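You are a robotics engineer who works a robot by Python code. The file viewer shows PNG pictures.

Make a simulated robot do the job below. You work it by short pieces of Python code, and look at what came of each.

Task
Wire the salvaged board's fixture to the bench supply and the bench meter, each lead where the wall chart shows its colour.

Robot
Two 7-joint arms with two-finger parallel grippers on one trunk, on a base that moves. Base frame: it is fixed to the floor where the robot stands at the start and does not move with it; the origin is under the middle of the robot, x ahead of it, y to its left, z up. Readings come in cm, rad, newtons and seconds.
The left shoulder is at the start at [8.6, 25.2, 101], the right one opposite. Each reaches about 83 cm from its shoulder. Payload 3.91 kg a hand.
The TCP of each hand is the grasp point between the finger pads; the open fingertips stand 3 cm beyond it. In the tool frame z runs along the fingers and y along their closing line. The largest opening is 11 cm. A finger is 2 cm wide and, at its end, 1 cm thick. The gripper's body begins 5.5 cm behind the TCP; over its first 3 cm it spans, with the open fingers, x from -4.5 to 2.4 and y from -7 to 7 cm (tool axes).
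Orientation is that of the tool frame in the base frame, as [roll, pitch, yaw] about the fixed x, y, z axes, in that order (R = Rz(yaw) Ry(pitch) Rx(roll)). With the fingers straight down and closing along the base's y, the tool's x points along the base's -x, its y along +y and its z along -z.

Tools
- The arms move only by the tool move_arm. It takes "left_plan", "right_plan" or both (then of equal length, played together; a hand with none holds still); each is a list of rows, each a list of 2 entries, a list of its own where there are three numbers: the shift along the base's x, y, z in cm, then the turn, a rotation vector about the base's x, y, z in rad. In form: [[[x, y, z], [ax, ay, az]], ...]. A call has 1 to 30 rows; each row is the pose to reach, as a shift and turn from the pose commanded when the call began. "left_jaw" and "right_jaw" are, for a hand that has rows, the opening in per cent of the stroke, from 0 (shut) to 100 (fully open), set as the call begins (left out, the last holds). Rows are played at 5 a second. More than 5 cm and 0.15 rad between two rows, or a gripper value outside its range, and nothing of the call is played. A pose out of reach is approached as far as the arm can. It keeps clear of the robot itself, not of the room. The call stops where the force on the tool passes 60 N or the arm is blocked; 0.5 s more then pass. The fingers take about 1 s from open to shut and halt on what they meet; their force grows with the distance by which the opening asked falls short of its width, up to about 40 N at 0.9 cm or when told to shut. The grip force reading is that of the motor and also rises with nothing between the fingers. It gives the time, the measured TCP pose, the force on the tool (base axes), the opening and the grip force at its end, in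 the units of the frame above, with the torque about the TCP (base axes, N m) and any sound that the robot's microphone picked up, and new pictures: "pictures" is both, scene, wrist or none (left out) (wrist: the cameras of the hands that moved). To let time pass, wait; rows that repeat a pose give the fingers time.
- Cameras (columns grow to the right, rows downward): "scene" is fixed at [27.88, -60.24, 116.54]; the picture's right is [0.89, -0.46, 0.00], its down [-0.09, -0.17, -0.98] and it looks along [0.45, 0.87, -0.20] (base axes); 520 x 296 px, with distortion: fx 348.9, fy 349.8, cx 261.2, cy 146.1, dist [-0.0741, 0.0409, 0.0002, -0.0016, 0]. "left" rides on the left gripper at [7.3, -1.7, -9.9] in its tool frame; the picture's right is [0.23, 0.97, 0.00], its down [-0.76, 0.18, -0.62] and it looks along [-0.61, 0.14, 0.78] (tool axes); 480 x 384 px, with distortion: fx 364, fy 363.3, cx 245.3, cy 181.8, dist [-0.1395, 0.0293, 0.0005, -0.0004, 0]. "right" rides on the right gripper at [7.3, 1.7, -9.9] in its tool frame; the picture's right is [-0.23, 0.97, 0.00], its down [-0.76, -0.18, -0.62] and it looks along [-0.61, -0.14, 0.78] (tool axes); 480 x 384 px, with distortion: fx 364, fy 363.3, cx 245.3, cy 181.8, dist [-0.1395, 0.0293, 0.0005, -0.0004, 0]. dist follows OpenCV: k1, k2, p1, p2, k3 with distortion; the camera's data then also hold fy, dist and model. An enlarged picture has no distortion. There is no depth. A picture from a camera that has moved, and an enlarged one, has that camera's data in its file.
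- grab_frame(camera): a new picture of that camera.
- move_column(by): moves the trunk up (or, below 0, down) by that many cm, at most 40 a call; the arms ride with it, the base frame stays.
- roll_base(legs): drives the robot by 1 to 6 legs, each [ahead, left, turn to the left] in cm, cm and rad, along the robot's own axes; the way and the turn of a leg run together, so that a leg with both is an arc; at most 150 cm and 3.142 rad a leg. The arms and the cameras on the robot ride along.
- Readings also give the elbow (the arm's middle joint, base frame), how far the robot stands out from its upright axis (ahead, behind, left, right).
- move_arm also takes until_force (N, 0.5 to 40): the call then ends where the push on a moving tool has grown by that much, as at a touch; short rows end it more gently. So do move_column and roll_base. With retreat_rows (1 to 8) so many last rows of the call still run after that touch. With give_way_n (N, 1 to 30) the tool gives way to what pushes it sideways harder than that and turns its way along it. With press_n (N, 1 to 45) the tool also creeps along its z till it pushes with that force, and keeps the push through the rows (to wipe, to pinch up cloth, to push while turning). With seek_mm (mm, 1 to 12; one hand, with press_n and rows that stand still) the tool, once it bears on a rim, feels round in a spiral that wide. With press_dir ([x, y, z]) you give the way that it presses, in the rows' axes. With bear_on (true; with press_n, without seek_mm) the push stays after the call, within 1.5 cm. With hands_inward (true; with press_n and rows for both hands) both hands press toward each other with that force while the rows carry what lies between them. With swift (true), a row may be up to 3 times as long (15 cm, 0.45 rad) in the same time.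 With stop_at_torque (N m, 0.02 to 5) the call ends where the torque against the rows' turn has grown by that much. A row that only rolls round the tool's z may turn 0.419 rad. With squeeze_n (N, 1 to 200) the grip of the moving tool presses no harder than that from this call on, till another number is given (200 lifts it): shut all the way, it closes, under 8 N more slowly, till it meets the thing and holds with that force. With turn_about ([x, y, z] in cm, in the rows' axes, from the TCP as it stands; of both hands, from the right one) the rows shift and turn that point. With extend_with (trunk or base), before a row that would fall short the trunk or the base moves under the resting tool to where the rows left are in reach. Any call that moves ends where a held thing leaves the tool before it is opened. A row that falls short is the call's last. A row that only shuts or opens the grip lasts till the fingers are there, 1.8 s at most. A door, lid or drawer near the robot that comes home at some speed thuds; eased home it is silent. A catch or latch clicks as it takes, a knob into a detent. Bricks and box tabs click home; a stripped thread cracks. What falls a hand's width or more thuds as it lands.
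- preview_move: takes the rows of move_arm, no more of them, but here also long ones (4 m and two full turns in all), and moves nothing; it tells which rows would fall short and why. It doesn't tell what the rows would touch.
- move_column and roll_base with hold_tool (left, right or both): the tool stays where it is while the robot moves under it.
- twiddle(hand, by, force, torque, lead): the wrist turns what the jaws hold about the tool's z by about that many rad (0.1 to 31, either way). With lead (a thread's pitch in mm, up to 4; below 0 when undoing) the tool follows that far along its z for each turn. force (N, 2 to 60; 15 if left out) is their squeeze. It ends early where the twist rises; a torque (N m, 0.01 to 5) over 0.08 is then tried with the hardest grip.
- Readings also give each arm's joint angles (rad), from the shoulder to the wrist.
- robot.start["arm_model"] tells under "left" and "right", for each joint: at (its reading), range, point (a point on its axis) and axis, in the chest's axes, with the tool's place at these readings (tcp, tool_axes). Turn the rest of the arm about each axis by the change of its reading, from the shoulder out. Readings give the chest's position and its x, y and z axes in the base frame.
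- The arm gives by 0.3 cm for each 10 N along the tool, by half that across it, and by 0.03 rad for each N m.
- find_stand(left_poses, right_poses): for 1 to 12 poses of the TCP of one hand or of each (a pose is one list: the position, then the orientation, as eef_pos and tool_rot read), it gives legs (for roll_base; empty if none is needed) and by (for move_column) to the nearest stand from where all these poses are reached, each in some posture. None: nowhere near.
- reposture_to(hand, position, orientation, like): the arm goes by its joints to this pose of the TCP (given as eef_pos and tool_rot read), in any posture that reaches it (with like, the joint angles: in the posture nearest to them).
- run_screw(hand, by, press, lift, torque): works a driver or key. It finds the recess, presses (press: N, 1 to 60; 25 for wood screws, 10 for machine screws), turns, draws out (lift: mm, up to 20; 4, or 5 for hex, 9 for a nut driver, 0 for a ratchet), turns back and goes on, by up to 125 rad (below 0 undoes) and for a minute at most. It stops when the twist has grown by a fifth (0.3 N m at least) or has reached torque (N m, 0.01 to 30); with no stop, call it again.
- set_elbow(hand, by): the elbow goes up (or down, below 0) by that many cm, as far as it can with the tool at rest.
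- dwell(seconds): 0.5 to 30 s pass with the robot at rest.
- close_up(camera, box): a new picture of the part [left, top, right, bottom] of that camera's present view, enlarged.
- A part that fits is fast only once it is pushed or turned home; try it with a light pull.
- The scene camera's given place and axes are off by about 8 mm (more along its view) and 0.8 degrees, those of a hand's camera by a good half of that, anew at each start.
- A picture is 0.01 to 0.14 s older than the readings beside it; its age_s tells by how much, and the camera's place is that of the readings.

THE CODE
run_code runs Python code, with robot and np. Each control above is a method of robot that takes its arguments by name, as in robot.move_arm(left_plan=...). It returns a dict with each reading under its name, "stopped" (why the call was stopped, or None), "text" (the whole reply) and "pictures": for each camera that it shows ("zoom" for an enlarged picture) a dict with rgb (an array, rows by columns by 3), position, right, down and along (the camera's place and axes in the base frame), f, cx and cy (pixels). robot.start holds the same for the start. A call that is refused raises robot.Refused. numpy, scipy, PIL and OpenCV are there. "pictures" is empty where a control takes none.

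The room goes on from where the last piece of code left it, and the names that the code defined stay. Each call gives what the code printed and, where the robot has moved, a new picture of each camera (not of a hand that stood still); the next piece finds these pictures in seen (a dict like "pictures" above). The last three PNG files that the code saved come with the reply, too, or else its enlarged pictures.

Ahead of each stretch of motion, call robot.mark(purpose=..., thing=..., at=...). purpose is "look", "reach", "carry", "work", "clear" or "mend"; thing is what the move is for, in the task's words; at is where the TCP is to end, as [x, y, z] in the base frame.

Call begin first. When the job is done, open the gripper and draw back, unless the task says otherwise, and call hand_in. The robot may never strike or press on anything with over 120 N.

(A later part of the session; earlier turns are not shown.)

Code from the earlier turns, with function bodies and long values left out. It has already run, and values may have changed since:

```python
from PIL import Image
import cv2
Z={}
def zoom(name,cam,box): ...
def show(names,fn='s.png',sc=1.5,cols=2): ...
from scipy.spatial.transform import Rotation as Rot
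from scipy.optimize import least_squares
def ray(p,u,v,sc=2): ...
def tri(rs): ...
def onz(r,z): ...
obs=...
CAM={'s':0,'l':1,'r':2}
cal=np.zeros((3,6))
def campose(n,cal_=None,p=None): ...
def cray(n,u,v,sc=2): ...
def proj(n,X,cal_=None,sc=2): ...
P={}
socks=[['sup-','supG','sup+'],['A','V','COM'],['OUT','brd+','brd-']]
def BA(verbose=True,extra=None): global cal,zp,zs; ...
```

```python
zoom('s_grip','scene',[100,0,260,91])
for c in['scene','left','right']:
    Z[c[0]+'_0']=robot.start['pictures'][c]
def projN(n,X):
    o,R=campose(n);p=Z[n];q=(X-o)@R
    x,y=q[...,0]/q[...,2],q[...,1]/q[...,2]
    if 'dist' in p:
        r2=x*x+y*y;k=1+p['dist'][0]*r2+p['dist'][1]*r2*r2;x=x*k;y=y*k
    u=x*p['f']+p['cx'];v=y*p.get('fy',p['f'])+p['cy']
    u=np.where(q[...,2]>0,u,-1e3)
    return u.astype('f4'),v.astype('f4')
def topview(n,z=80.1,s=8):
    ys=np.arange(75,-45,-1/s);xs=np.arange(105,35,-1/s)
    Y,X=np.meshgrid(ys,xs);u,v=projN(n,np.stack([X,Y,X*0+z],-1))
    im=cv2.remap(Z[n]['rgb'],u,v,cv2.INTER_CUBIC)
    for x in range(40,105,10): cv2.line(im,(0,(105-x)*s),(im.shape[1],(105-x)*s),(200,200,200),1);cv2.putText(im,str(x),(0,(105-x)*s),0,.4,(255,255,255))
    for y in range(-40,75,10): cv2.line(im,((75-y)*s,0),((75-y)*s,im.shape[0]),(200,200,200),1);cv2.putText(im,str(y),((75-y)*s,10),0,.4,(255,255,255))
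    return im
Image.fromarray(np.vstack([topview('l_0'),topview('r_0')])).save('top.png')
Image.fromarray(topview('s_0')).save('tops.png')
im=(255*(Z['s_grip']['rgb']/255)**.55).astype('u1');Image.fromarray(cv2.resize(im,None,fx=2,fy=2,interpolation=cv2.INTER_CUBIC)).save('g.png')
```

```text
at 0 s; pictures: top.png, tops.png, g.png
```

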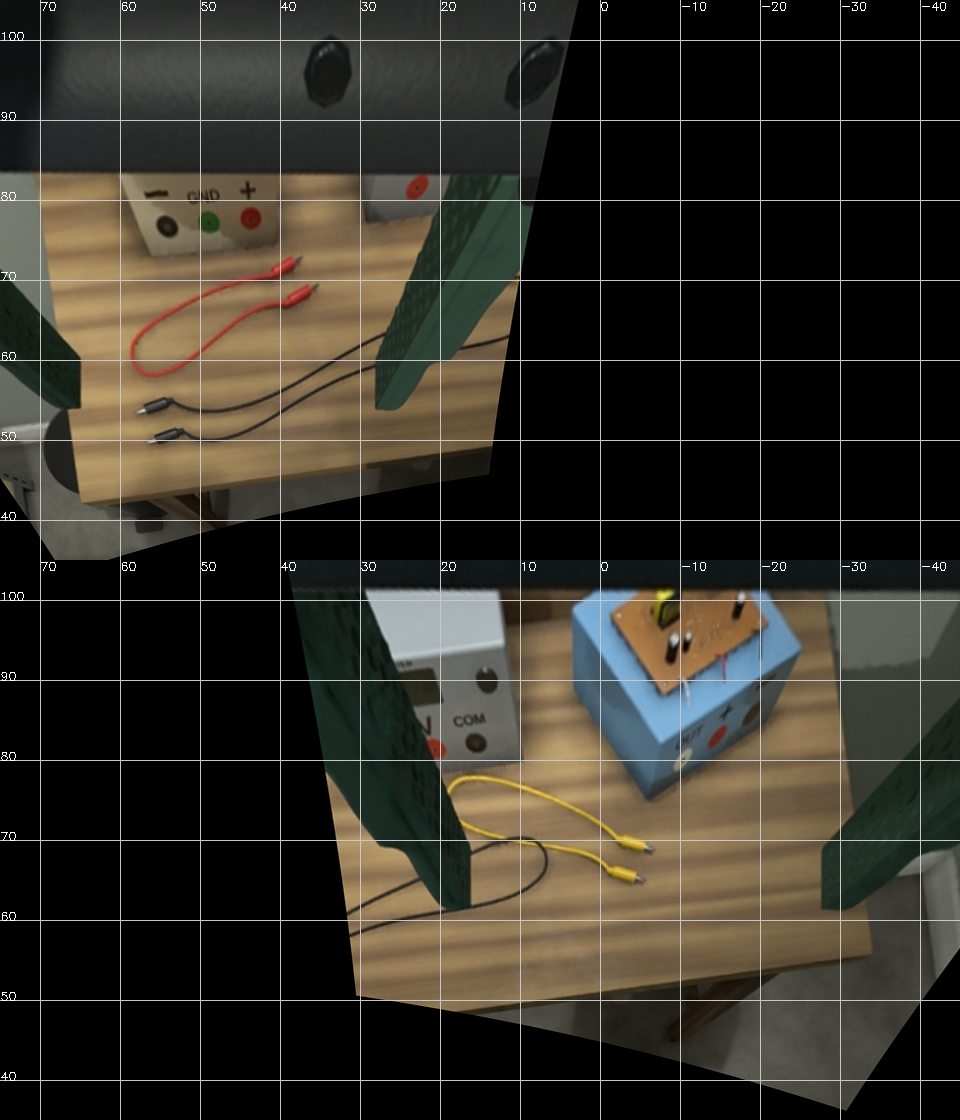

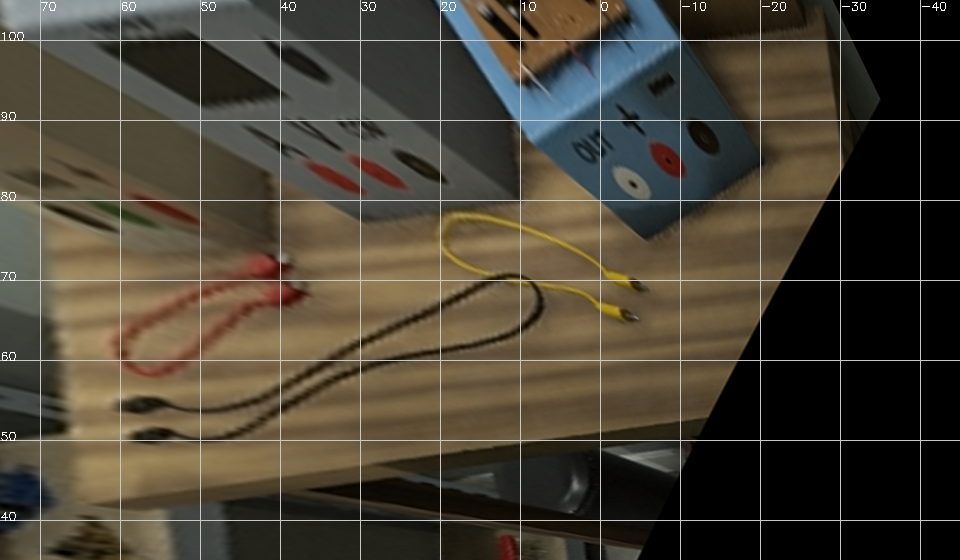

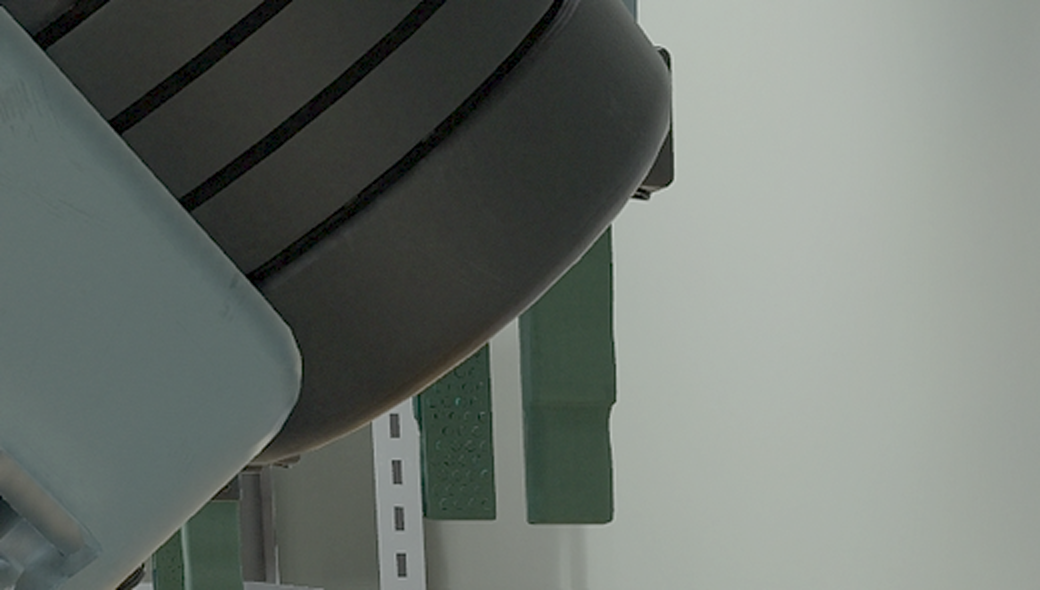

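```python
def Rtool(head,tilt,roll=0):
    h,t=np.radians([head,tilt])
    R=np.array([[-np.cos(t),0,np.sin(t)],[0,1,0],[-np.sin(t),0,-np.cos(t)]])
    return Rot.from_euler('z',h).as_matrix()@Rot.from_euler('x',np.radians(roll)).as_matrix()@R
def front_in_tool(tilt,s=2.35,h=0.53):
    R=Rtool(0,tilt); return np.array([1,0,3])+R.T@np.array([s,0,h])
def pose_for(front,head,tilt,roll=0):
    R=Rtool(head,tilt,roll); return np.array(front)-R@front_in_tool(tilt),R
def pl(p): return list(np.round(p[0],2))+list(np.round(Rot.from_matrix(p[1]).as_euler('xyz'),4))
T=32
H={'r1f':-59.8,'r2f':-59.8,'y1f':-106.5,'y2f':-106.5,'k1f':109,'k2f':109,'A':7.8,'COM':7.8,'sup+':5.85,'sup-':5.85,'brd+':33.5,'brd-':33.5}
PO={k:pose_for(P[k],h,T) for k,h in H.items()}
for k in PO: print(k,PO[k][0])
L=['r1f','A','r2f','sup+','k1f','sup-'];Rr=['y2f','COM','y1f','brd+','k2f','brd-']
fl=lambda ks:[[float(x) for x in pl(PO[k])] for k in ks]
print(robot.find_stand(left_poses=fl(L),right_poses=fl(Rr))['text'])
print(robot.find_stand(left_poses=fl(L))['text'])
print(robot.find_stand(right_poses=fl(Rr))['text'])
print(robot.find_stand(left_poses=fl(L),right_poses=fl(Rr[:4]))['text'])
for n,u,v,k in [('s_sup',416,156,'supc1'),('s_brd',136,96,'brdc1')]:
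    o,d=cray(n,u,v);t=np.linalg.norm((P[k]-o)[:2])/np.linalg.norm(d[:2]);print(k,o+d*t)
zoom('s_under','scene',[130,200,330,296]);im=(255*(Z['s_under']['rgb']/255)**.55).astype('u1');Image.fromarray(cv2.resize(im,None,fx=2,fy=2,interpolation=cv2.INTER_CUBIC)).save('g.png')
im=np.hstack([Z['r_0']['rgb'],Z['l_0']['rgb']]);Image.fromarray(cv2.resize((255*(im/255)**.55).astype('u1'),None,fx=1.5,fy=1.5)).save('h.png')
```

```text
r1f [66.939 39.097 83.115]
r2f [70.363 41.124 83.115]
y1f [66.019 -1.274 83.109]
y2f [69.819 -2.394 83.108]
k1f [50.933 52.537 83.114]
k2f [54.696 53.851 83.114]
A [74.637 23.901 85.983]
COM [75.947 14.306 85.991]
sup+ [71.093 43.14  85.987]
sup- [70.109 52.753 85.993]
brd+ [ 77.19  -15.126  85.988]
brd- [ 79.855 -19.154  85.986]
legs: [[22.5, 30.0, 0.0]]
by: 0.0
legs: [[7.5, 7.5, 0.0]]
by: 0.0
legs: [[22.5, 30.0, 0.0]]
by: 0.0
legs: [[15.0, 15.0, 0.0]]
by: 0.0
supc1 [74.636 40.455 94.794]
brdc1 [75.096 -5.961 87.724]
at 0 s; pictures: scene, g.png, h.png
```

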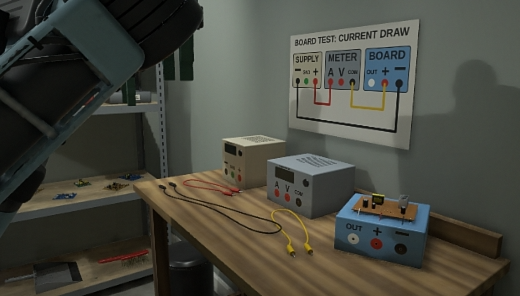

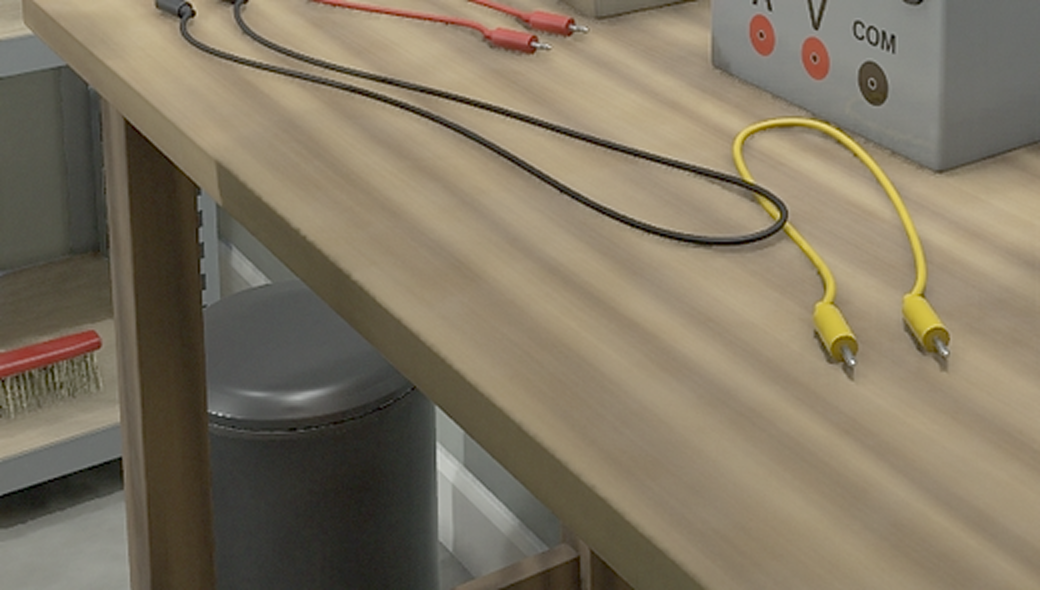

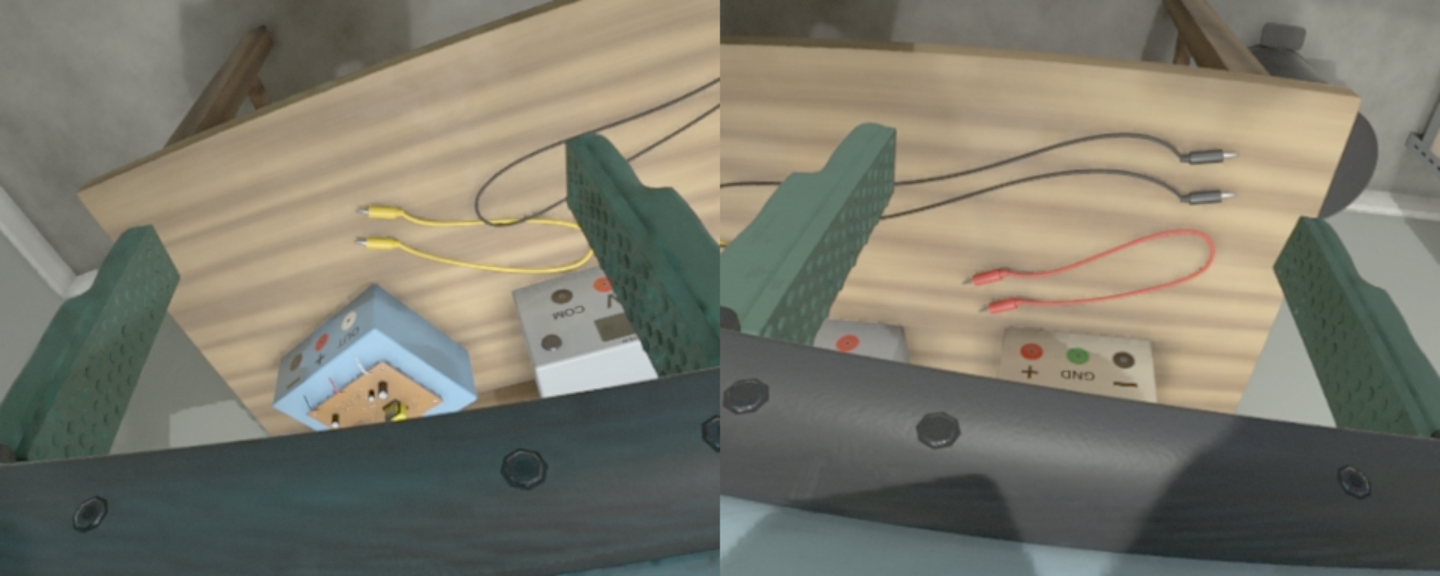

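```python
AM=robot.start['arm_model']
def fk(side,q,chest):
    m=AM[side];R=np.eye(3);t=np.zeros(3);pts=[];axs=[]
    cp,cR=chest
    for i in range(7):
        a=np.array(m['axis'][i]);p=np.array(m['point'][i])
        pts.append(cp+cR@(R@p+t));axs.append(cR@R@a)
        Ri=cv2.Rodrigues(a*(q[i]-m['at'][i]))[0]
        t=t+R@(p-Ri@p);R=R@Ri
    return cp+cR@(R@np.array(m['tcp'])+t),cR@R@np.array(m['tool_axes']).T,np.array(pts),np.array(axs)
ch0=(np.array(robot.start['chest position']),np.array(robot.start['chest axes']).T)
for s in AM: print(fk(s,robot.start[s+'_joint angles'],ch0)[:3])
def chest_at(x,y,h=0,dz=0):
    Rz=Rot.from_euler('z',h).as_matrix();return (Rz@ch0[0]+[x,y,dz],Rz@ch0[1])
def ik(side,pose,chest,q0,it=80,null=.1):
    rg=np.array(AM[side]['range']);q=np.array(q0,float);mid=rg.mean(1);hw=(rg[:,1]-rg[:,0])/2
    for i in range(it):
        p,R,pts,axs=fk(side,q,chest)
        e=np.r_[(pose[0]-p)/30,cv2.Rodrigues(pose[1]@R.T)[0].ravel()]
        J=np.vstack([np.cross(axs,p-pts).T/30,axs.T])
        Ji=J.T@np.linalg.inv(J@J.T+1e-3*np.eye(6))
        dq=Ji@e-(null if i<it-8 else 0)*(np.eye(7)-Ji@J)@(((q-mid)/hw)**5*3)
        q=np.clip(q+dq*min(1,.3/np.abs(dq).max()),rg[:,0],rg[:,1])
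    return q,np.linalg.norm(e),np.minimum(q-rg[:,0],rg[:,1]-q).min(),pts
def lerp(a,b,t): return (a[0]+(b[0]-a[0])*t,Rot.from_rotvec(Rot.from_matrix(b[1]@a[1].T).as_rotvec()*t).as_matrix()@a[1])
def seq(side,ks,ch):
    q=robot.start[side+'_joint angles'];cur=fk(side,q,ch)[:2]
    for k in ks:
        for t in np.linspace(0,1,8)[1:]: q,e,m,pts=ik(side,lerp(cur,PO[k],t),ch,q,it=20)
        cur=PO[k];print(' ',side,k,q.round(2),round(e,3),round(m,2),'elb',pts[3].round(0))
for st in[(15,15),(18,22)]:
    print(st);seq('left',L,chest_at(*st));seq('right',Rr,chest_at(*st))
for st in[(18,3),(18,10,-.4)]:
    print(st);seq('left',L[:4]+Rr[:4]+['k2f','brd-','k1f','sup-'],chest_at(*st))
```

```text
(array([ 39.553,  41.401, 112.425]), array([[-1.   , -0.001,  0.002],
       [-0.001,  1.   , -0.   ],
       [-0.002, -0.   , -1.   ]]), array([[  8.515,  18.15 , 101.087],
       [  8.515,  25.15 , 101.087],
       [  8.924,  33.426, 106.653],
       [ 12.507,  51.86 , 120.764],
       [ 21.504,  50.095, 125.419],
       [ 39.521,  41.403, 131.421],
       [ 39.535,  41.397, 125.927]]))
(array([ 43.154,   0.327, 119.233]), array([[-1.   ,  0.001, -0.   ],
       [ 0.001,  1.   , -0.002],
       [ 0.   , -0.002, -1.   ]]), array([[  8.515, -18.25 , 101.087],
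       [  8.515, -25.25 , 101.087],
       [ 15.975, -26.04 , 107.681],
       [ 33.224, -24.922, 123.585],
       [ 37.841, -17.786, 129.362],
       [ 43.165,   0.361, 138.234],
       [ 43.155,   0.354, 132.729]]))
(15, 15)
code10:23: RuntimeWarning: divide by zero encountered in scalar divide
  q=np.clip(q+dq*min(1,.3/np.abs(dq).max()),rg[:,0],rg[:,1])
  left r1f [-0.43  2.09  0.86  2.02  1.85 -0.7  -0.28] 0.0 0.48 elb [ 40.  68. 109.]
  left A [-0.75  2.57  1.35  1.81  1.15 -1.38  1.58] 0.272 0.0 elb [ 53.  56. 107.]
  left r2f [-0.52  2.1   0.95  1.87  1.95 -0.76 -0.43] 0.0 0.46 elb [ 41.  68. 108.]
  left sup+ [-0.38  2.22  0.89  2.08  1.2  -1.05  1.36] 0.0 0.34 elb [ 43.  65. 112.]
  left k1f [-0.08  2.3   0.44  2.33  1.68 -1.49  3.  ] 0.035 0.0 elb [ 40.  64. 117.]
  left sup- [-0.16  2.02  0.63  2.05  1.26 -0.94  1.08] 0.0 0.46 elb [ 36.  69. 111.]
  right y2f [ 2.43  0.28 -2.    1.43 -1.4   1.8  -0.23] 0.0 0.2 elb [ 56. -17. 108.]
  right COM [ 2.3   0.27 -1.68  1.63 -2.    1.31 -1.84] 0.0 0.67 elb [ 56. -16. 104.]
  right y1f [ 2.45  0.31 -1.99  1.59 -1.36  1.79 -0.09] 0.0 0.21 elb [ 55. -18. 109.]
  right brd+ [ 2.11  1.04 -1.44  1.71 -1.65  1.09 -3.  ] 0.041 0.0 elb [ 43. -37. 100.]
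  right k2f [ 2.03 -0.4  -1.43  0.74 -1.52  1.12 -3.  ] 1.112 0.0 elb [53.  5. 97.]
  right brd- [ 2.06  1.02 -1.37  1.54 -1.59  1.11 -3.  ] 0.219 0.0 elb [ 43. -37.  99.]
(18, 22)
  left r1f [-0.46  2.21  0.91  2.16  1.62 -0.65  0.11] 0.0 0.35 elb [ 47.  72. 110.]
  left A [-0.81  2.57  1.43  1.85  1.13 -1.52  1.74] 0.562 0.0 elb [ 56.  63. 105.]
  left r2f [-0.51  2.2   0.96  2.03  1.75 -0.68 -0.08] 0.0 0.36 elb [ 47.  73. 109.]
  left sup+ [-0.47  2.35  1.03  2.18  1.16 -1.18  1.58] 0.0 0.22 elb [ 49.  69. 112.]
  left k1f [-0.07  2.57  0.47  2.43  1.87 -1.25  3.  ] 0.218 0.0 elb [ 47.  64. 122.]
  left sup- [-0.25  2.1   0.77  2.22  1.17 -1.05  1.35] 0.0 0.29 elb [ 42.  75. 111.]
  right y2f [ 2.45  0.52 -2.    1.67 -1.47  1.81 -0.2 ] 0.0 0.2 elb [ 56. -17. 108.]
  right COM [ 2.28  0.5  -1.65  1.88 -2.04  1.34 -1.82] 0.0 0.63 elb [ 57. -17. 104.]
  right y1f [ 2.47  0.54 -1.99  1.82 -1.44  1.81 -0.08] 0.0 0.2 elb [ 56. -18. 108.]
  right brd+ [ 2.01  1.21 -1.32  1.75 -1.58  1.11 -3.  ] 0.206 0.0 elb [ 41. -33.  99.]
  right k2f [ 2.05 -0.4  -1.49  1.15 -1.55  1.12 -3.  ] 0.537 0.0 elb [56. 13. 97.]
  right brd- [ 1.93  1.17 -1.19  1.56 -1.55  1.17 -3.  ] 0.377 0.0 elb [ 42. -33.  98.]
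(18, 3)
  left r1f [-0.14  1.79  0.58  1.97  2.   -0.88 -0.68] 0.0 0.55 elb [ 34.  60. 106.]
  left A [-0.51  2.4   1.06  2.04  1.19 -1.17  1.54] 0.0 0.16 elb [ 51.  49. 111.]
  left r2f [-0.35  1.84  0.79  1.8   2.07 -0.92 -0.79] 0.0 0.71 elb [ 37.  60. 106.]
  left sup+ [-0.05  1.91  0.54  2.09  1.25 -0.96  1.01] 0.0 0.42 elb [ 36.  59. 109.]
  left y2f [-0.9   2.57  1.44  1.59  1.98 -1.01 -0.73] 0.486 0.0 elb [ 56.  44. 102.]
  left COM [-0.7   2.57  1.3   1.9   1.17 -1.35  1.61] 0.133 0.0 elb [ 55.  44. 108.]
  left y1f [-0.88  2.57  1.42  1.74  1.94 -0.96 -0.63] 0.359 0.0 elb [ 56.  44. 103.]
  left brd+ [-0.84  2.57  1.46  1.57  1.32 -1.84  2.44] 1.698 0.0 elb [ 56.  44. 104.]
  left k2f [ 0.26  2.03  0.04  2.16  1.46 -1.53  2.62] 0.0 0.35 elb [ 35.  58. 114.]
  left brd- [-0.84  2.57  1.45  1.49  1.34 -1.83  2.45] 1.908 0.0 elb [ 56.  44. 104.]
  left k1f [ 0.43  2.02 -0.12  2.31  1.44 -1.54  2.69] 0.0 0.21 elb [ 32.  58. 114.]
  left sup- [ 0.4   1.81  0.07  1.95  1.41 -0.87  0.65] 0.0 0.57 elb [ 31.  60. 108.]
(18, 10, -0.4)
  left r1f [ 1.8   2.08 -1.4   2.3   1.9  -0.82 -0.57] 0.0 0.22 elb [ 36.  63. 107.]
  left A [ 1.89  1.24 -1.2   2.36  1.   -1.72  1.56] 0.0 0.15 elb [60. 53. 98.]
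  left r2f [ 1.76  2.02 -1.36  2.15  1.97 -0.85 -0.66] 0.0 0.36 elb [ 38.  63. 106.]
  left sup+ [ 1.62  2.03 -1.13  2.42  1.16 -1.05  1.13] 0.0 0.09 elb [ 39.  62. 109.]
  left y2f [ 1.83  0.68 -1.17  1.85  1.55 -1.28 -0.38] 0.0 0.67 elb [67. 37. 93.]
  left COM [ 2.2   0.92 -1.55  2.19  1.05 -1.71  1.76] 0.0 0.3 elb [ 66.  44. 101.]
  left y1f [ 1.89  0.75 -1.26  2.    1.55 -1.21 -0.26] 0.0 0.51 elb [67. 39. 94.]
  left brd+ [ 2.26 -0.17 -1.69  0.88  1.21 -1.76  1.99] 0.0 0.23 elb [ 62.   9. 103.]
  left k2f [ 1.45  2.18 -1.21  2.48  1.37 -1.6   2.72] 0.0 0.04 elb [ 36.  61. 113.]
  left brd- [ 2.22 -0.4  -1.66  0.3   1.12 -1.65  1.71] 0.331 0.0 elb [ 57.   4. 102.]
  left k1f [ 1.5   2.26 -1.28  2.51  1.34 -1.59  2.77] 0.137 0.0 elb [ 33.  61. 114.]
  left sup- [ 1.71  2.23 -1.31  2.26  1.34 -0.84  0.74] 0.0 0.25 elb [ 32.  62. 110.]
at 0 s; pictures: none, as the robot has not moved
```

```python
import warnings;warnings.simplefilter('ignore')
for u,v in[(0,185),(75,275),(100,268),(265,28)]: print('floor',onz(cray('r_0',u,v,1.5),0))
for u,v in[(1283-720,25),(1410-720,140)]: print('floorL',onz(cray('l_0',u,v,1.5),0))
seeds={'r1f':[2.6,1.1,-2.2,2,1.9,-.8,-.5],'A':[2.4,.8,-1.9,2,1.1,-1.4,1.5],'sup+':[2.6,1.1,-2.2,2,1.2,-1,1.2],'sup-':[2.6,1.2,-2.2,2,1.2,-1,1.],
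'k1f':[2.6,1.1,-2.3,2.3,1.4,-1.5,2.7],'brd-':[2.3,0,-1.7,1,1.2,-1.7,1.9],'y2f':[2.1,.5,-1.6,1.6,1.8,-1.1,-.6],'COM':[2.3,.6,-1.8,2,1.1,-1.4,1.6]}
import time;t0=time.time()
for st in[(18,0,0),(18,-8,0),(18,-14,0),(18,0,-.2),(18,-6,-.2),(15,-3,-.4),(18,3,-.4),(12,-10,-.4),(15,-10,-.2)]:
    ch=chest_at(*st);print(st)
    for k,q0 in seeds.items():
        q,e,m,pts=ik('left',PO[k],ch,q0,it=50);print('   ',k,q.round(2),round(e,3),round(m,2),pts[3].round(0))
print(time.time()-t0)
```

```text
floor [  80.534 -115.127    0.   ]
floor [ 115.274 -110.671    0.   ]
floor [ 114.687 -100.964    0.   ]
floor [ 60.61  -27.301   0.   ]
floorL [50.413 87.356  0.   ]
floorL [ 67.095 131.041   0.   ]
(18, 0, 0)
    r1f [ 1.78  1.47 -1.19  1.91  1.87 -1.11 -0.69] 0.0 0.61 [ 33.  58. 100.]
    A [ 2.1   0.9  -1.44  2.06  1.02 -1.5   1.29] 0.0 0.46 [ 50.  49. 100.]
    sup+ [ 1.87  1.41 -1.2   2.05  1.18 -1.24  0.78] 0.0 0.47 [ 34.  58. 100.]
    sup- [ 1.82  1.56 -1.17  1.87  1.33 -1.1   0.47] 0.0 0.64 [ 30.  58. 101.]
    k1f [ 1.62  1.64 -1.09  2.25  1.21 -1.94  2.48] 0.0 0.07 [ 28.  59. 102.]
    brd- [ 2.19 -0.4  -1.51  0.53  0.96 -1.68  1.67] 0.832 0.0 [ 56.   9. 102.]
    y2f [ 1.94  0.35 -1.29  1.57  1.69 -1.33 -0.7 ] 0.0 0.68 [58. 34. 94.]
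    COM [ 2.18  0.62 -1.54  1.93  1.03 -1.54  1.46] 0.0 0.47 [ 55.  42. 101.]
(18, -8, 0)
    r1f [ 1.77  1.52 -1.19  1.7   2.   -1.19 -0.96] 0.0 0.81 [ 31.  50. 100.]
    A [ 2.01  1.09 -1.33  2.05  1.05 -1.42  1.08] 0.0 0.47 [44. 45. 99.]
    sup+ [ 1.84  1.51 -1.18  1.88  1.3  -1.13  0.52] 0.0 0.63 [ 31.  50. 101.]
    sup- [ 1.82  1.58 -1.18  1.63  1.48 -1.05  0.18] 0.0 0.88 [ 29.  50. 101.]
    k1f [ 1.46  1.76 -1.    2.07  1.18 -1.74  2.25] 0.0 0.27 [ 25.  50. 105.]
    brd- [ 2.22 -0.37 -1.59  0.79  1.06 -1.66  1.72] 0.0 0.03 [ 56.   2. 102.]
    y2f [ 1.92  0.56 -1.27  1.68  1.76 -1.36 -0.8 ] 0.0 0.65 [55. 32. 94.]
    COM [ 2.11  0.84 -1.45  2.    1.02 -1.5   1.3 ] 0.0 0.51 [ 51.  40. 100.]
(18, -14, 0)
    r1f [ 1.77  1.51 -1.18  1.5   2.05 -1.28 -1.14] 0.0 0.72 [ 31.  44. 100.]
    A [ 1.95  1.22 -1.25  1.99  1.09 -1.34  0.92] 0.0 0.52 [40. 41. 99.]
    sup+ [ 1.83  1.55 -1.18  1.72  1.4  -1.07  0.31] 0.0 0.8 [ 30.  44. 101.]
    sup- [ 1.83  1.55 -1.18  1.41  1.58 -1.05 -0.05] 0.0 0.96 [ 30.  44. 101.]
    k1f [ 1.5   1.79 -1.06  1.9   1.15 -1.64  2.07] 0.0 0.37 [ 24.  44. 105.]
    brd- [ 2.26 -0.14 -1.66  1.11  1.14 -1.66  1.82] 0.0 0.26 [ 59.   3. 103.]
    y2f [ 1.91  0.71 -1.25  1.72  1.82 -1.38 -0.9 ] 0.0 0.62 [53. 31. 95.]
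    COM [ 2.05  0.99 -1.37  2.01  1.03 -1.45  1.15] 0.0 0.51 [47. 37. 99.]
(18, 0, -0.2)
    r1f [ 1.85  1.84 -1.37  2.01  2.   -1.01 -0.81] 0.0 0.5 [ 33.  56. 104.]
    A [ 2.01  1.23 -1.34  2.24  1.02 -1.53  1.33] 0.0 0.27 [51. 50. 99.]
    sup+ [ 1.77  1.81 -1.19  2.17  1.25 -1.07  0.78] 0.0 0.35 [ 34.  56. 104.]
    sup- [ 1.8   1.94 -1.28  1.96  1.45 -0.93  0.43] 0.0 0.55 [ 30.  56. 105.]
    k1f [ 1.29  2.12 -1.06  2.34  1.32 -1.51  2.52] 0.0 0.17 [ 29.  54. 114.]
    brd- [ 2.21 -0.34 -1.59  0.68  1.06 -1.7   1.77] 0.0 0.06 [ 58.   3. 102.]
    y2f [ 1.9   0.67 -1.25  1.81  1.68 -1.28 -0.58] 0.0 0.7 [61. 36. 94.]
    COM [ 2.16  0.93 -1.51  2.14  1.02 -1.6   1.53] 0.0 0.37 [ 58.  43. 101.]
(18, -6, -0.2)
    r1f [ 1.91  1.87 -1.43  1.85  2.09 -1.09 -1.01] 0.0 0.67 [ 31.  50. 103.]
    A [ 1.9   1.4  -1.23  2.22  1.06 -1.42  1.17] 0.0 0.29 [ 46.  47. 100.]
    sup+ [ 1.78  1.88 -1.24  2.03  1.37 -0.98  0.57] 0.0 0.48 [ 31.  50. 105.]
    sup- [ 1.83  1.94 -1.32  1.77  1.58 -0.91  0.18] 0.0 0.63 [ 29.  50. 105.]
    k1f [ 1.39  2.15 -1.19  2.19  1.28 -1.45  2.33] 0.0 0.32 [ 27.  48. 113.]
    brd- [ 2.28 -0.09 -1.7   1.09  1.2  -1.71  1.93] 0.0 0.3 [ 62.   5. 104.]
    y2f [ 1.87  0.83 -1.22  1.89  1.75 -1.3  -0.67] 0.0 0.63 [59. 35. 95.]
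    COM [ 2.07  1.11 -1.41  2.18  1.02 -1.56  1.39] 0.0 0.33 [ 54.  41. 100.]
(15, -3, -0.4)
    r1f [ 2.03  2.1  -1.56  1.88  2.08 -1.1  -1.01] 0.0 0.46 [ 31.  50. 103.]
    A [ 1.78  1.65 -1.15  2.27  1.08 -1.36  1.22] 0.0 0.24 [ 46.  47. 102.]
    sup+ [ 1.83  2.12 -1.36  2.06  1.39 -0.91  0.58] 0.0 0.44 [ 32.  50. 107.]
    sup- [ 1.92  2.17 -1.45  1.81  1.6  -0.89  0.17] 0.0 0.39 [ 30.  50. 106.]
    k1f [ 1.51  2.34 -1.41  2.22  1.29 -1.38  2.33] 0.0 0.22 [ 28.  47. 115.]
    brd- [ 2.29  0.13 -1.73  1.16  1.22 -1.72  1.98] 0.0 0.29 [ 64.   5. 104.]
    y2f [ 1.82  1.05 -1.17  1.94  1.76 -1.25 -0.65] 0.0 0.57 [60. 35. 95.]
    COM [ 1.98  1.32 -1.31  2.23  1.02 -1.57  1.42] 0.0 0.28 [ 55.  42. 100.]
(18, 3, -0.4)
    r1f [ 1.98  2.16 -1.53  2.13  2.01 -0.98 -0.83] 0.0 0.38 [ 33.  56. 105.]
    A [ 1.87  1.5  -1.21  2.39  1.04 -1.54  1.42] 0.0 0.12 [ 53.  51. 100.]
    sup+ [ 1.82  2.15 -1.33  2.29  1.27 -0.97  0.82] 0.0 0.22 [ 34.  56. 107.]
    sup- [ 1.9   2.26 -1.44  2.07  1.47 -0.88  0.41] 0.0 0.31 [ 30.  55. 107.]
    k1f [ 1.52  2.39 -1.4   2.45  1.28 -1.45  2.51] 0.0 0.06 [ 30.  53. 115.]
    brd- [ 2.27 -0.07 -1.71  0.96  1.21 -1.74  1.98] 0.0 0.27 [ 64.   5. 104.]
    y2f [ 1.86  0.91 -1.22  1.98  1.66 -1.23 -0.46] 0.0 0.53 [65. 37. 95.]
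    COM [ 2.12  1.16 -1.46  2.29  1.03 -1.67  1.63] 0.0 0.22 [ 62.  43. 100.]
(12, -10, -0.4)
    r1f [ 2.07  2.01 -1.57  1.56  2.15 -1.23 -1.22] 0.0 0.56 [ 32.  43. 102.]
    A [ 1.76  1.75 -1.17  2.09  1.17 -1.19  1.  ] 0.0 0.42 [ 40.  41. 104.]
    sup+ [ 1.86  2.06 -1.38  1.78  1.55 -0.9   0.29] 0.0 0.51 [ 30.  43. 106.]
    sup- [ 1.96  2.04 -1.46  1.46  1.74 -0.94 -0.1 ] 0.0 0.52 [ 31.  43. 104.]
    k1f [ 1.51  2.27 -1.43  1.93  1.32 -1.32  2.13] 0.0 0.3 [ 27.  41. 113.]
    brd- [ 2.29  0.33 -1.71  1.32  1.18 -1.7   1.94] 0.0 0.3 [ 63.   5. 104.]
    y2f [ 1.78  1.19 -1.13  1.86  1.87 -1.3  -0.87] 0.0 0.65 [54. 32. 96.]
    COM [ 1.86  1.48 -1.2   2.12  1.06 -1.42  1.2 ] 0.0 0.39 [ 48.  38. 100.]
(15, -10, -0.2)
    r1f [ 1.89  1.78 -1.4   1.63  2.13 -1.17 -1.13] 0.0 0.73 [ 31.  46. 103.]
    A [ 1.87  1.43 -1.2   2.08  1.09 -1.34  1.02] 0.0 0.43 [ 42.  43. 100.]
    sup+ [ 1.79  1.81 -1.24  1.83  1.44 -0.98  0.4 ] 0.0 0.68 [ 31.  46. 104.]
    sup- [ 1.83  1.83 -1.3   1.54  1.65 -0.95  0.02] 0.0 0.73 [ 30.  46. 104.]
    k1f [ 1.39  2.07 -1.17  2.    1.29 -1.44  2.2 ] 0.0 0.5 [ 26.  45. 112.]
    brd- [ 2.27  0.02 -1.68  1.13  1.16 -1.68  1.87] 0.0 0.32 [ 60.   4. 104.]
    y2f [ 1.87  0.89 -1.2   1.79  1.81 -1.34 -0.82] 0.0 0.67 [55. 32. 95.]
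    COM [ 2.01  1.17 -1.33  2.08  1.02 -1.48  1.23] 0.0 0.43 [49. 39. 99.]
0.6175892353057861
at 0 s; pictures: none, as the robot has not moved
```

```python
robot.mark(purpose='reach',thing='red lead',at=[65.3,28.7,112.4])
last=robot.roll_base(legs=[[18.5,-2.7,-0.2]])
print(last['text'])
```

```text
time_s: 1.9
left_eef_pos: [64.73, 28.21, 112.31]
left_tool_rot: [3.139, 0.002, 2.945]
left_force: [-0.3, -0.3, 0.0]
left_moment: [-0.04, 0.04, 0.01]
left_grip_width: 11.0
left_gripper_force: 0.1
left_joint angles: [0.541, 2.164, 0.557, 1.721, 2.257, -1.861, 0.45]
left_elbow: [40.23, 43.93, 120.77]
right_eef_pos: [60.18, -12.59, 119.08]
right_tool_rot: [-3.14, -0.001, 2.943]
right_force: [0.1, -0.9, 0.3]
right_moment: [-0.01, 0.07, 0.04]
right_grip_width: 11.02
right_gripper_force: 0.0
right_joint angles: [2.909, 0.079, -1.407, 1.157, -0.939, 2.011, -1.855]
right_elbow: [45.46, -35.54, 123.58]
trunk travel left (down, up): [-27.0, 24.5]
robot x, y, heading: [17.52, -4.49, -0.2]
stands out: [47.8, 31.9, 59.7, 32.0]
chest position: [24.48, -6.02, 102.16]
chest axes: [[0.8008, -0.1612, -0.5768], [0.1973, 0.9803, 0.0001], [0.5655, -0.1139, 0.8169]]
at 2 s; pictures: scene, right, left
```

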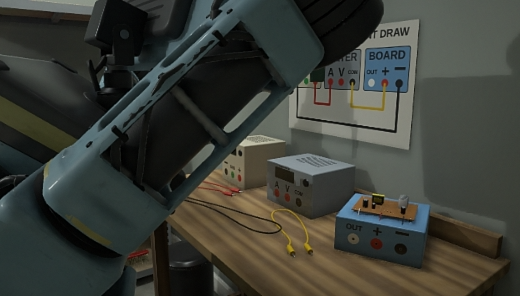

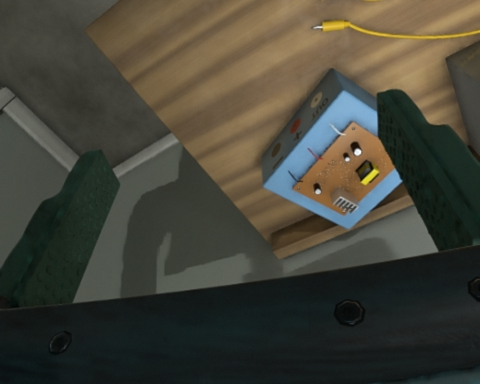

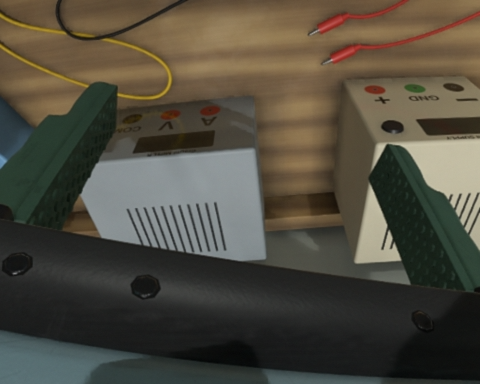

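```python
zoom('l1_met','left',[110,70,230,166]);zoom('l1_red','left',[290,0,410,96]);zoom('l1_sup','left',[360,50,470,138]);zoom('r1_brd','right',[245,75,355,163]);zoom('r1_yel','right',[290,0,380,72])
def mark_show(names,keys=None,sc=2):
    for n in names:
        im=cv2.resize(Z[n]['rgb'],None,fx=sc,fy=sc,interpolation=cv2.INTER_CUBIC)
        for k in (keys or P):
            o,R=campose(n)
            if (P[k]-o)@R[:,2]<1: continue
            u,v=proj(n,P[k],sc=sc)
            if 0<u<im.shape[1] and 0<v<im.shape[0]:
                cv2.circle(im,(int(round(u)),int(round(v))),2,(0,255,255),-1);print(n,k,round(u,1),round(v,1))
        Image.fromarray(im).save(n+'.png')
mark_show(['l1_met','l1_red','l1_sup'])
```

```text
l1_met COM 194.6 392.9
l1_met V 500.4 364.1
l1_met A 810.8 334.9
l1_red sup+ 652.4 705.8
l1_red supc1 410.8 643.3
l1_red r1tip 162.6 306.3
l1_red r2tip 254.2 528.6
l1_red r1f 239.8 262.4
l1_red r2f 330.1 489.9
l1_red r1b 475.9 140.2
l1_red r2b 556.0 378.8
l1_red r1s 422.2 168.2
l1_red r2s 504.6 403.9
l1_sup sup- 811.8 326.4
l1_sup supG 474.3 348.0
l1_sup sup+ 140.5 369.4
l1_sup supc2 910.0 236.4
l1_sup r2b 37.1 18.4
at 2 s; pictures: l1_met.png, l1_red.png, l1_sup.png
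```

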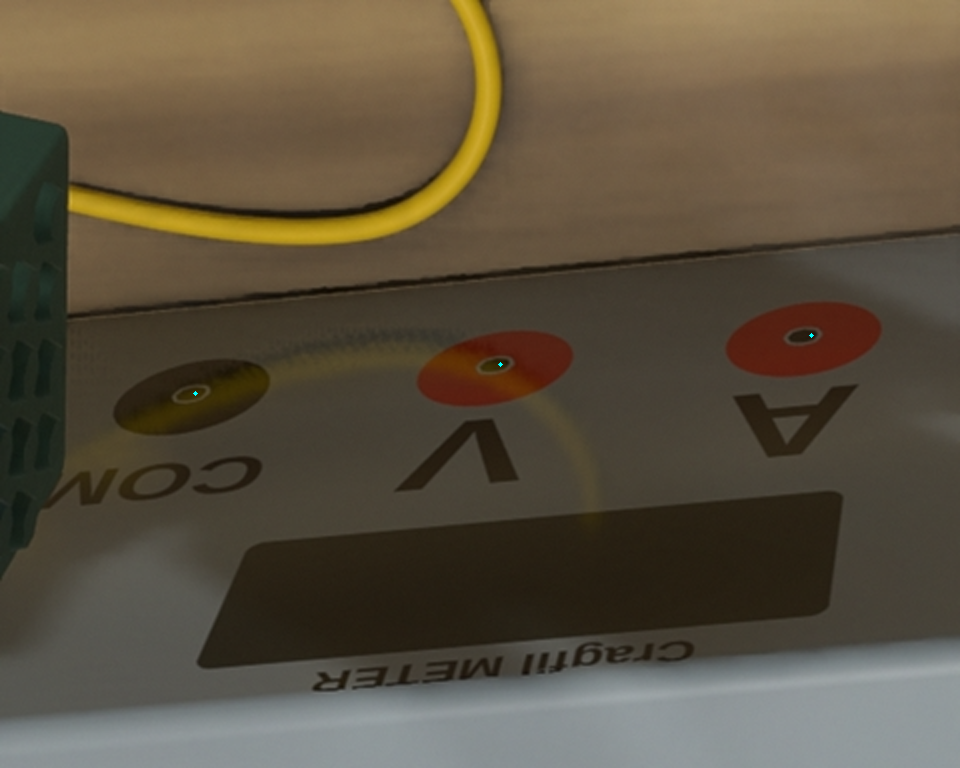

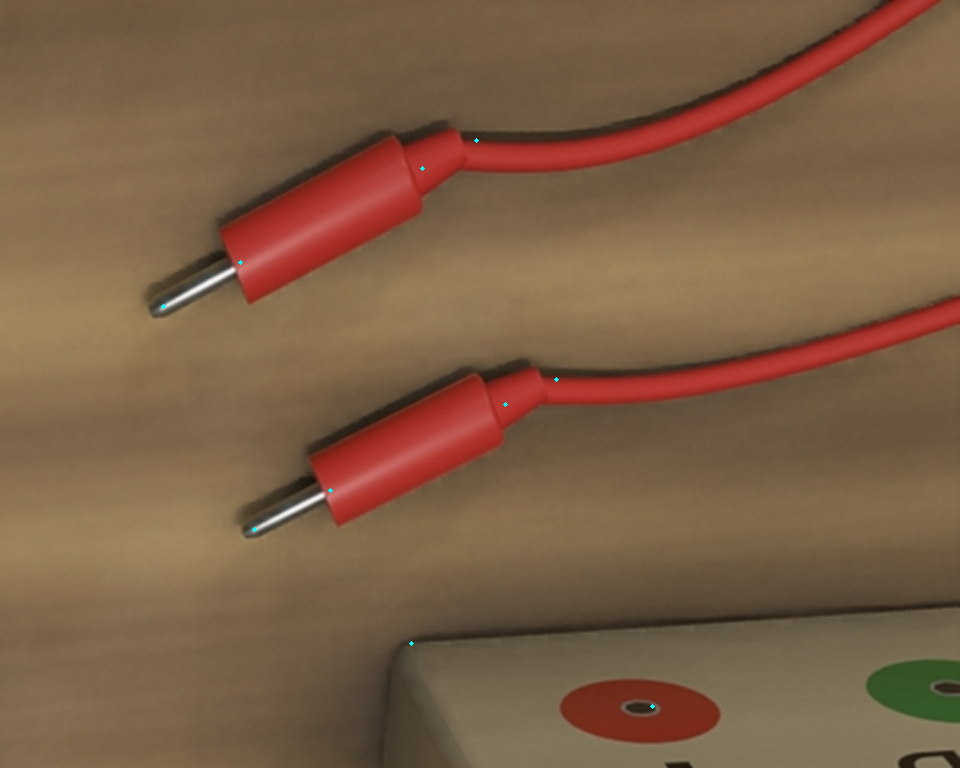

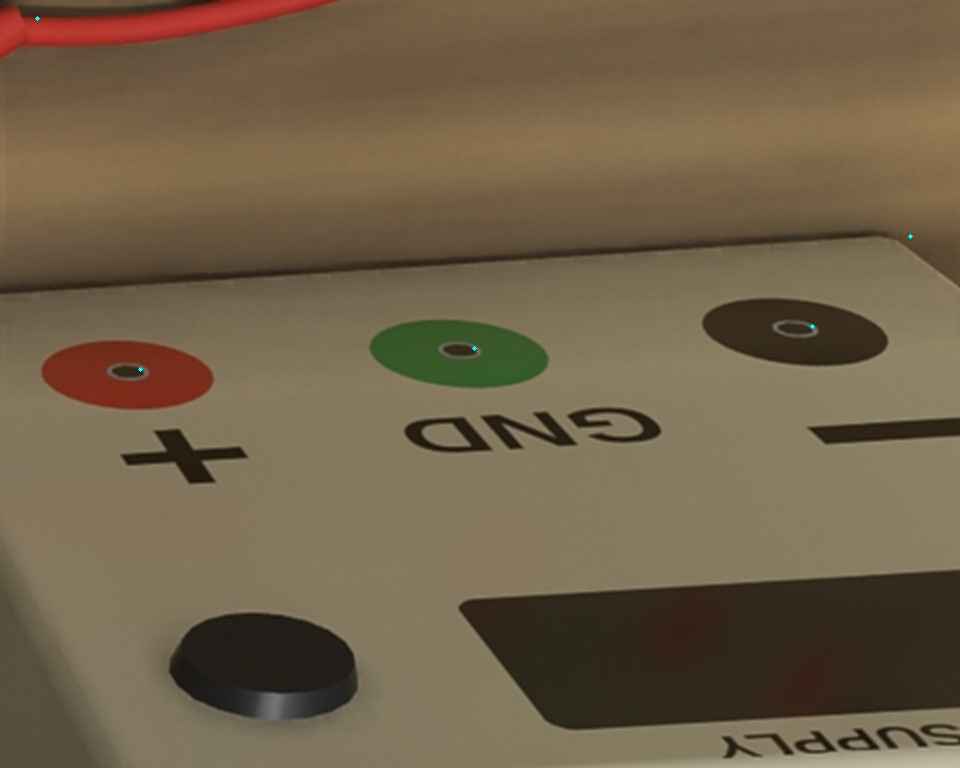

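```python
mark_show(['r1_brd','r1_yel'])
```

```text
r1_brd OUT 614.9 234.6
r1_brd brd+ 431.9 460.2
r1_brd brd- 266.2 664.5
r1_brd brdc2 140.4 725.1
r1_brd scr1 936.7 479.2
r1_yel brdc1 426.4 727.6
r1_yel y1tip 235.7 2.8
r1_yel y2tip 243.3 331.6
r1_yel y2f 345.0 317.1
r1_yel y2b 625.9 275.3
r1_yel y2s 562.7 283.8
at 2 s; pictures: r1_brd.png, r1_yel.png
```

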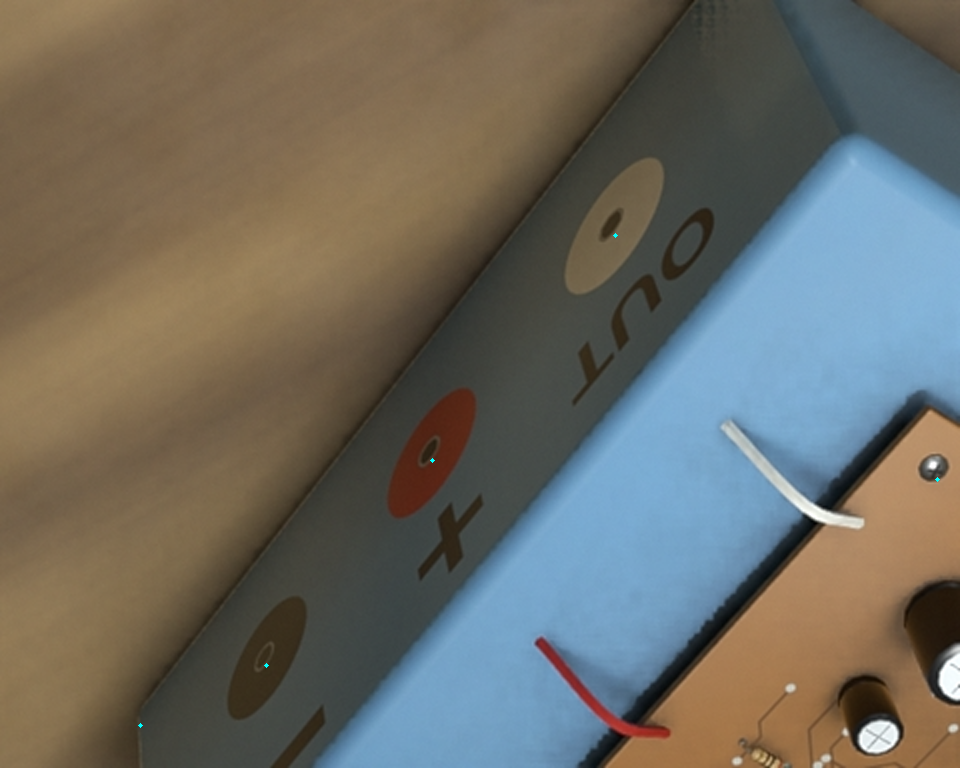

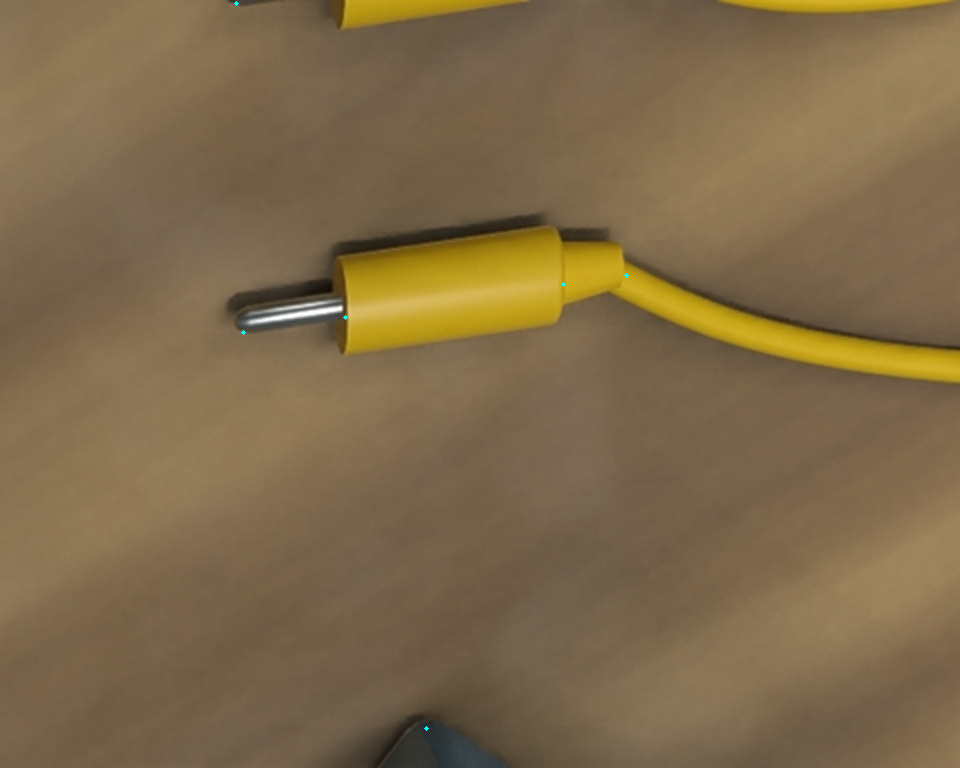

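```python
def add(n,**k): pass
def addobs(n,d):
    for k,(u,v) in d.items(): obs.setdefault(k,[]).append((n,u,v))
addobs('l1_met',{'COM':(191,393.5),'V':(495,365),'A':(802.5,336)})
addobs('l1_red',{'sup+':(640.5,708),'r1tip':(152,313),'r2tip':(244,534),'r1f':(235,266),'r2f':(325,492),'r1b':(462,148),'r2b':(543,385),'r1s':(410,172),'r2s':(492,408)})
addobs('l1_sup',{'sup+':(128,372),'supG':(460,350.5),'sup-':(795,329)})
addobs('r1_brd',{'OUT':(612,224.5),'brd+':(429.5,451.5),'brd-':(264.5,657),'scr1':(933,468)})
addobs('r1_yel',{'y2tip':(237,321),'y2f':(341,306),'y2b':(623,267),'y2s':(559,274)})
ST={}
def campose(n,cal_=None,st_=None):
    c=(cal if cal_ is None else cal_)[CAM[n[0]]]+(ST if st_ is None else st_).get(n.split('_')[0],0)
    p=Z[n];R=np.array([p['right'],p['down'],p['along']]).T
    return np.array(p['position'])+R@c[:3], R@cv2.Rodrigues(c[3:].copy())[0]
SK=sum(socks,[])
def BA(verbose=True,extra=None,only=None):
    global cal,zs,zp,ST
    names=list(obs)
    for k in names:
        if k not in P:
            rs=[cray(n,u,v) for n,u,v in obs[k]]
            P[k]=tri(rs)[0] if len(rs)>1 else onz(rs[0],zp)
    views=sorted({n for k in names for n,_,_ in obs[k]});sts=sorted({n.split('_')[0] for n in views if n[0]!='s'})
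    n0=20+3*len(names)
    x0=np.r_[cal.ravel(),zs,zp,np.concatenate([P[k] for k in names]),np.concatenate([ST.get(s,np.zeros(6)) for s in sts])]
    def f(x):
        c=x[:18].reshape(3,6);Q=dict(zip(names,x[20:n0].reshape(-1,3)));S=dict(zip(sts,x[n0:].reshape(-1,6)));r=[]
        r+=list(c[0,:3]/[.5,.5,.8])+list(c[0,3:]/.009)
        for i in(1,2): r+=list(c[i,:3]/.3)+list(c[i,3:]/.005)
        for s in sts: r+=list(S[s]/[.03,.03,.03,.001,.001,.001])
        V={n:campose(n,c,S) for n in views}
        for k in names:
            for n,u,v in obs[k]:
                o,R=V[n];q=(Q[k]-o)@R;p=Z[n]
                sg=np.hypot(.0004,(.01 if k in SK else .05 if k[1] in '12' else .1)/q[2])
                r+=[(q[0]/q[2]-((u+.5)/2-.5-p['cx'])/p['f'])/sg,(q[1]/q[2]-((v+.5)/2-.5-p['cy'])/p['f'])/sg]
            if k in SK: r.append((Q[k][2]-x[18])/.02)
            if k[0] in 'yrk' and k[1] in '12': r.append((Q[k][2]-x[19])/.04)
        for s in socks: r+=list((Q[s[0]]+Q[s[2]]-2*Q[s[1]])/.02)
        if extra: r+=extra(c,Q,x)
        return np.array(r)
    s=least_squares(f,x0,loss='soft_l1',x_scale='jac',max_nfev=25)
    cal=s.x[:18].reshape(3,6);zs,zp=s.x[18:20];ST=dict(zip(sts,s.x[n0:].reshape(-1,6)))
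    sd=np.sqrt(np.diag(np.linalg.inv(s.jac.T@s.jac)))
    for i,k in enumerate(names):
        P[k]=s.x[20+3*i:23+3*i]
        if verbose and (only is None or k in only): print(k,P[k],sd[20+3*i:23+3*i],[np.round(np.linalg.norm(proj(n,P[k])-[u,v]),1).item() for n,u,v in obs[k]])
    print(cal,zs,zp,s.cost);print(sd[:20])
BA(only=SK+['r1f','r2f','r1tip','r1s','r1b'])
def cur(side='left'):
    return np.array(last[side+'_eef_pos']),Rot.from_euler('xyz',last[side+'_tool_rot']).as_matrix()
def chest(): return np.array(last['chest position']),np.array(last['chest axes']).T
def rel(a,b): return [[float(x) for x in b[0]-a[0]],[float(x) for x in Rot.from_matrix(b[1]@a[1].T).as_rotvec()]]
def up(p,dz,back=0): 
    z=p[1][:,2].copy();z[2]=0;z/=np.linalg.norm(z);return (p[0]+[0,0,dz]-z*back,p[1])
PO={k:pose_for(P[k],h,T) for k,h in H.items()}
c=cur()
print(robot.preview_move(left_plan=[rel(c,PO[k]) for k in['r1f','A','r2f','sup+','y2f','COM']])['text'])
q0=np.array(last['left_joint angles']);hov=up(PO['r1f'],16,2)
q1=ik('left',hov,chest(),[1.9,1.85,-1.4,1.9,2.05,-1.05,-.95])[0];print(q1)
for t in np.linspace(0,1,7):
    p,R,pts,_=fk('left',q0+(q1-q0)*t,chest());print(p,R[:,2],pts[3])
```

```text
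sup- [73.085 53.067 83.285] [0.353 0.346 0.284] [0.7, 0.4, 0.3]
supG [73.572 48.252 83.283] [0.346 0.333 0.283] [0.1, 0.2, 0.1]
sup+ [74.061 43.436 83.282] [0.339 0.322 0.283] [0.6, 0.3, 0.2, 0.2]
COM [78.871 14.694 83.283] [0.312 0.276 0.283] [0.2, 0.3, 0.2]
V [78.219 19.479 83.283] [0.315 0.281 0.283] [0.3, 0.2, 0.2]
OUT [76.95  -9.411 83.284] [0.285 0.246 0.283] [0.3, 0.4, 0.6]
brd+ [ 79.616 -13.439  83.281] [0.29  0.249 0.283] [0.4, 0.1, 0.1]
brd- [ 82.281 -17.465  83.279] [0.297 0.254 0.284] [0.4, 0.2, 0.4]
r1tip [69.079 35.307 80.404] [0.321 0.303 0.286] [1.1, 1.9, 0.8]
r1f [68.363 36.437 80.406] [0.321 0.308 0.286] [0.5, 3.6, 3.1]
r2f [71.78  38.467 80.405] [0.332 0.315 0.286] [1.4, 3.8, 2.5]
A [77.569 24.261 83.281] [0.32  0.288 0.284] [0.1, 0.4, 0.5]
r1b [66.572 39.619 80.397] [0.324 0.31  0.286] [1.1, 0.7]
r1s [66.942 38.905 80.404] [0.324 0.309 0.286] [0.9, 0.6]
[[ 0.237 -0.281 -0.645 -0.001  0.    -0.003]
 [-0.083  0.081 -0.149  0.003 -0.001  0.   ]
 [ 0.187 -0.431  0.139  0.004 -0.     0.002]] 83.28235440958528 80.40096413148784 9.116663533632424
[0.289 0.295 0.285 0.002 0.003 0.002 0.273 0.269 0.254 0.003 0.002 0.002 0.268 0.318 0.233 0.004 0.003 0.003 0.283 0.283]
every row is in reach
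[ 1.792  1.867 -0.869  1.767  2.172 -1.491 -0.832]
[ 64.694  28.164 112.328] [ 0.001 -0.    -1.   ] [ 40.25   43.754 120.685]
[ 64.229  32.422 111.507] [ 0.058 -0.069 -0.996] [ 36.969  45.726 119.249]
[ 63.783  36.099 109.888] [ 0.114 -0.146 -0.983] [ 34.291  47.476 117.082]
[ 63.589  38.914 107.569] [ 0.165 -0.227 -0.96 ] [ 32.353  48.949 114.395]
[ 63.826  40.675 104.775] [ 0.208 -0.309 -0.928] [ 31.23   50.107 111.433]
[ 64.574  41.302 101.802] [ 0.243 -0.387 -0.889] [ 30.928  50.936 108.448]
[65.801 40.838 98.95 ] [ 0.267 -0.458 -0.848] [ 31.383  51.445 105.683]
at 2 s; pictures: scene
```

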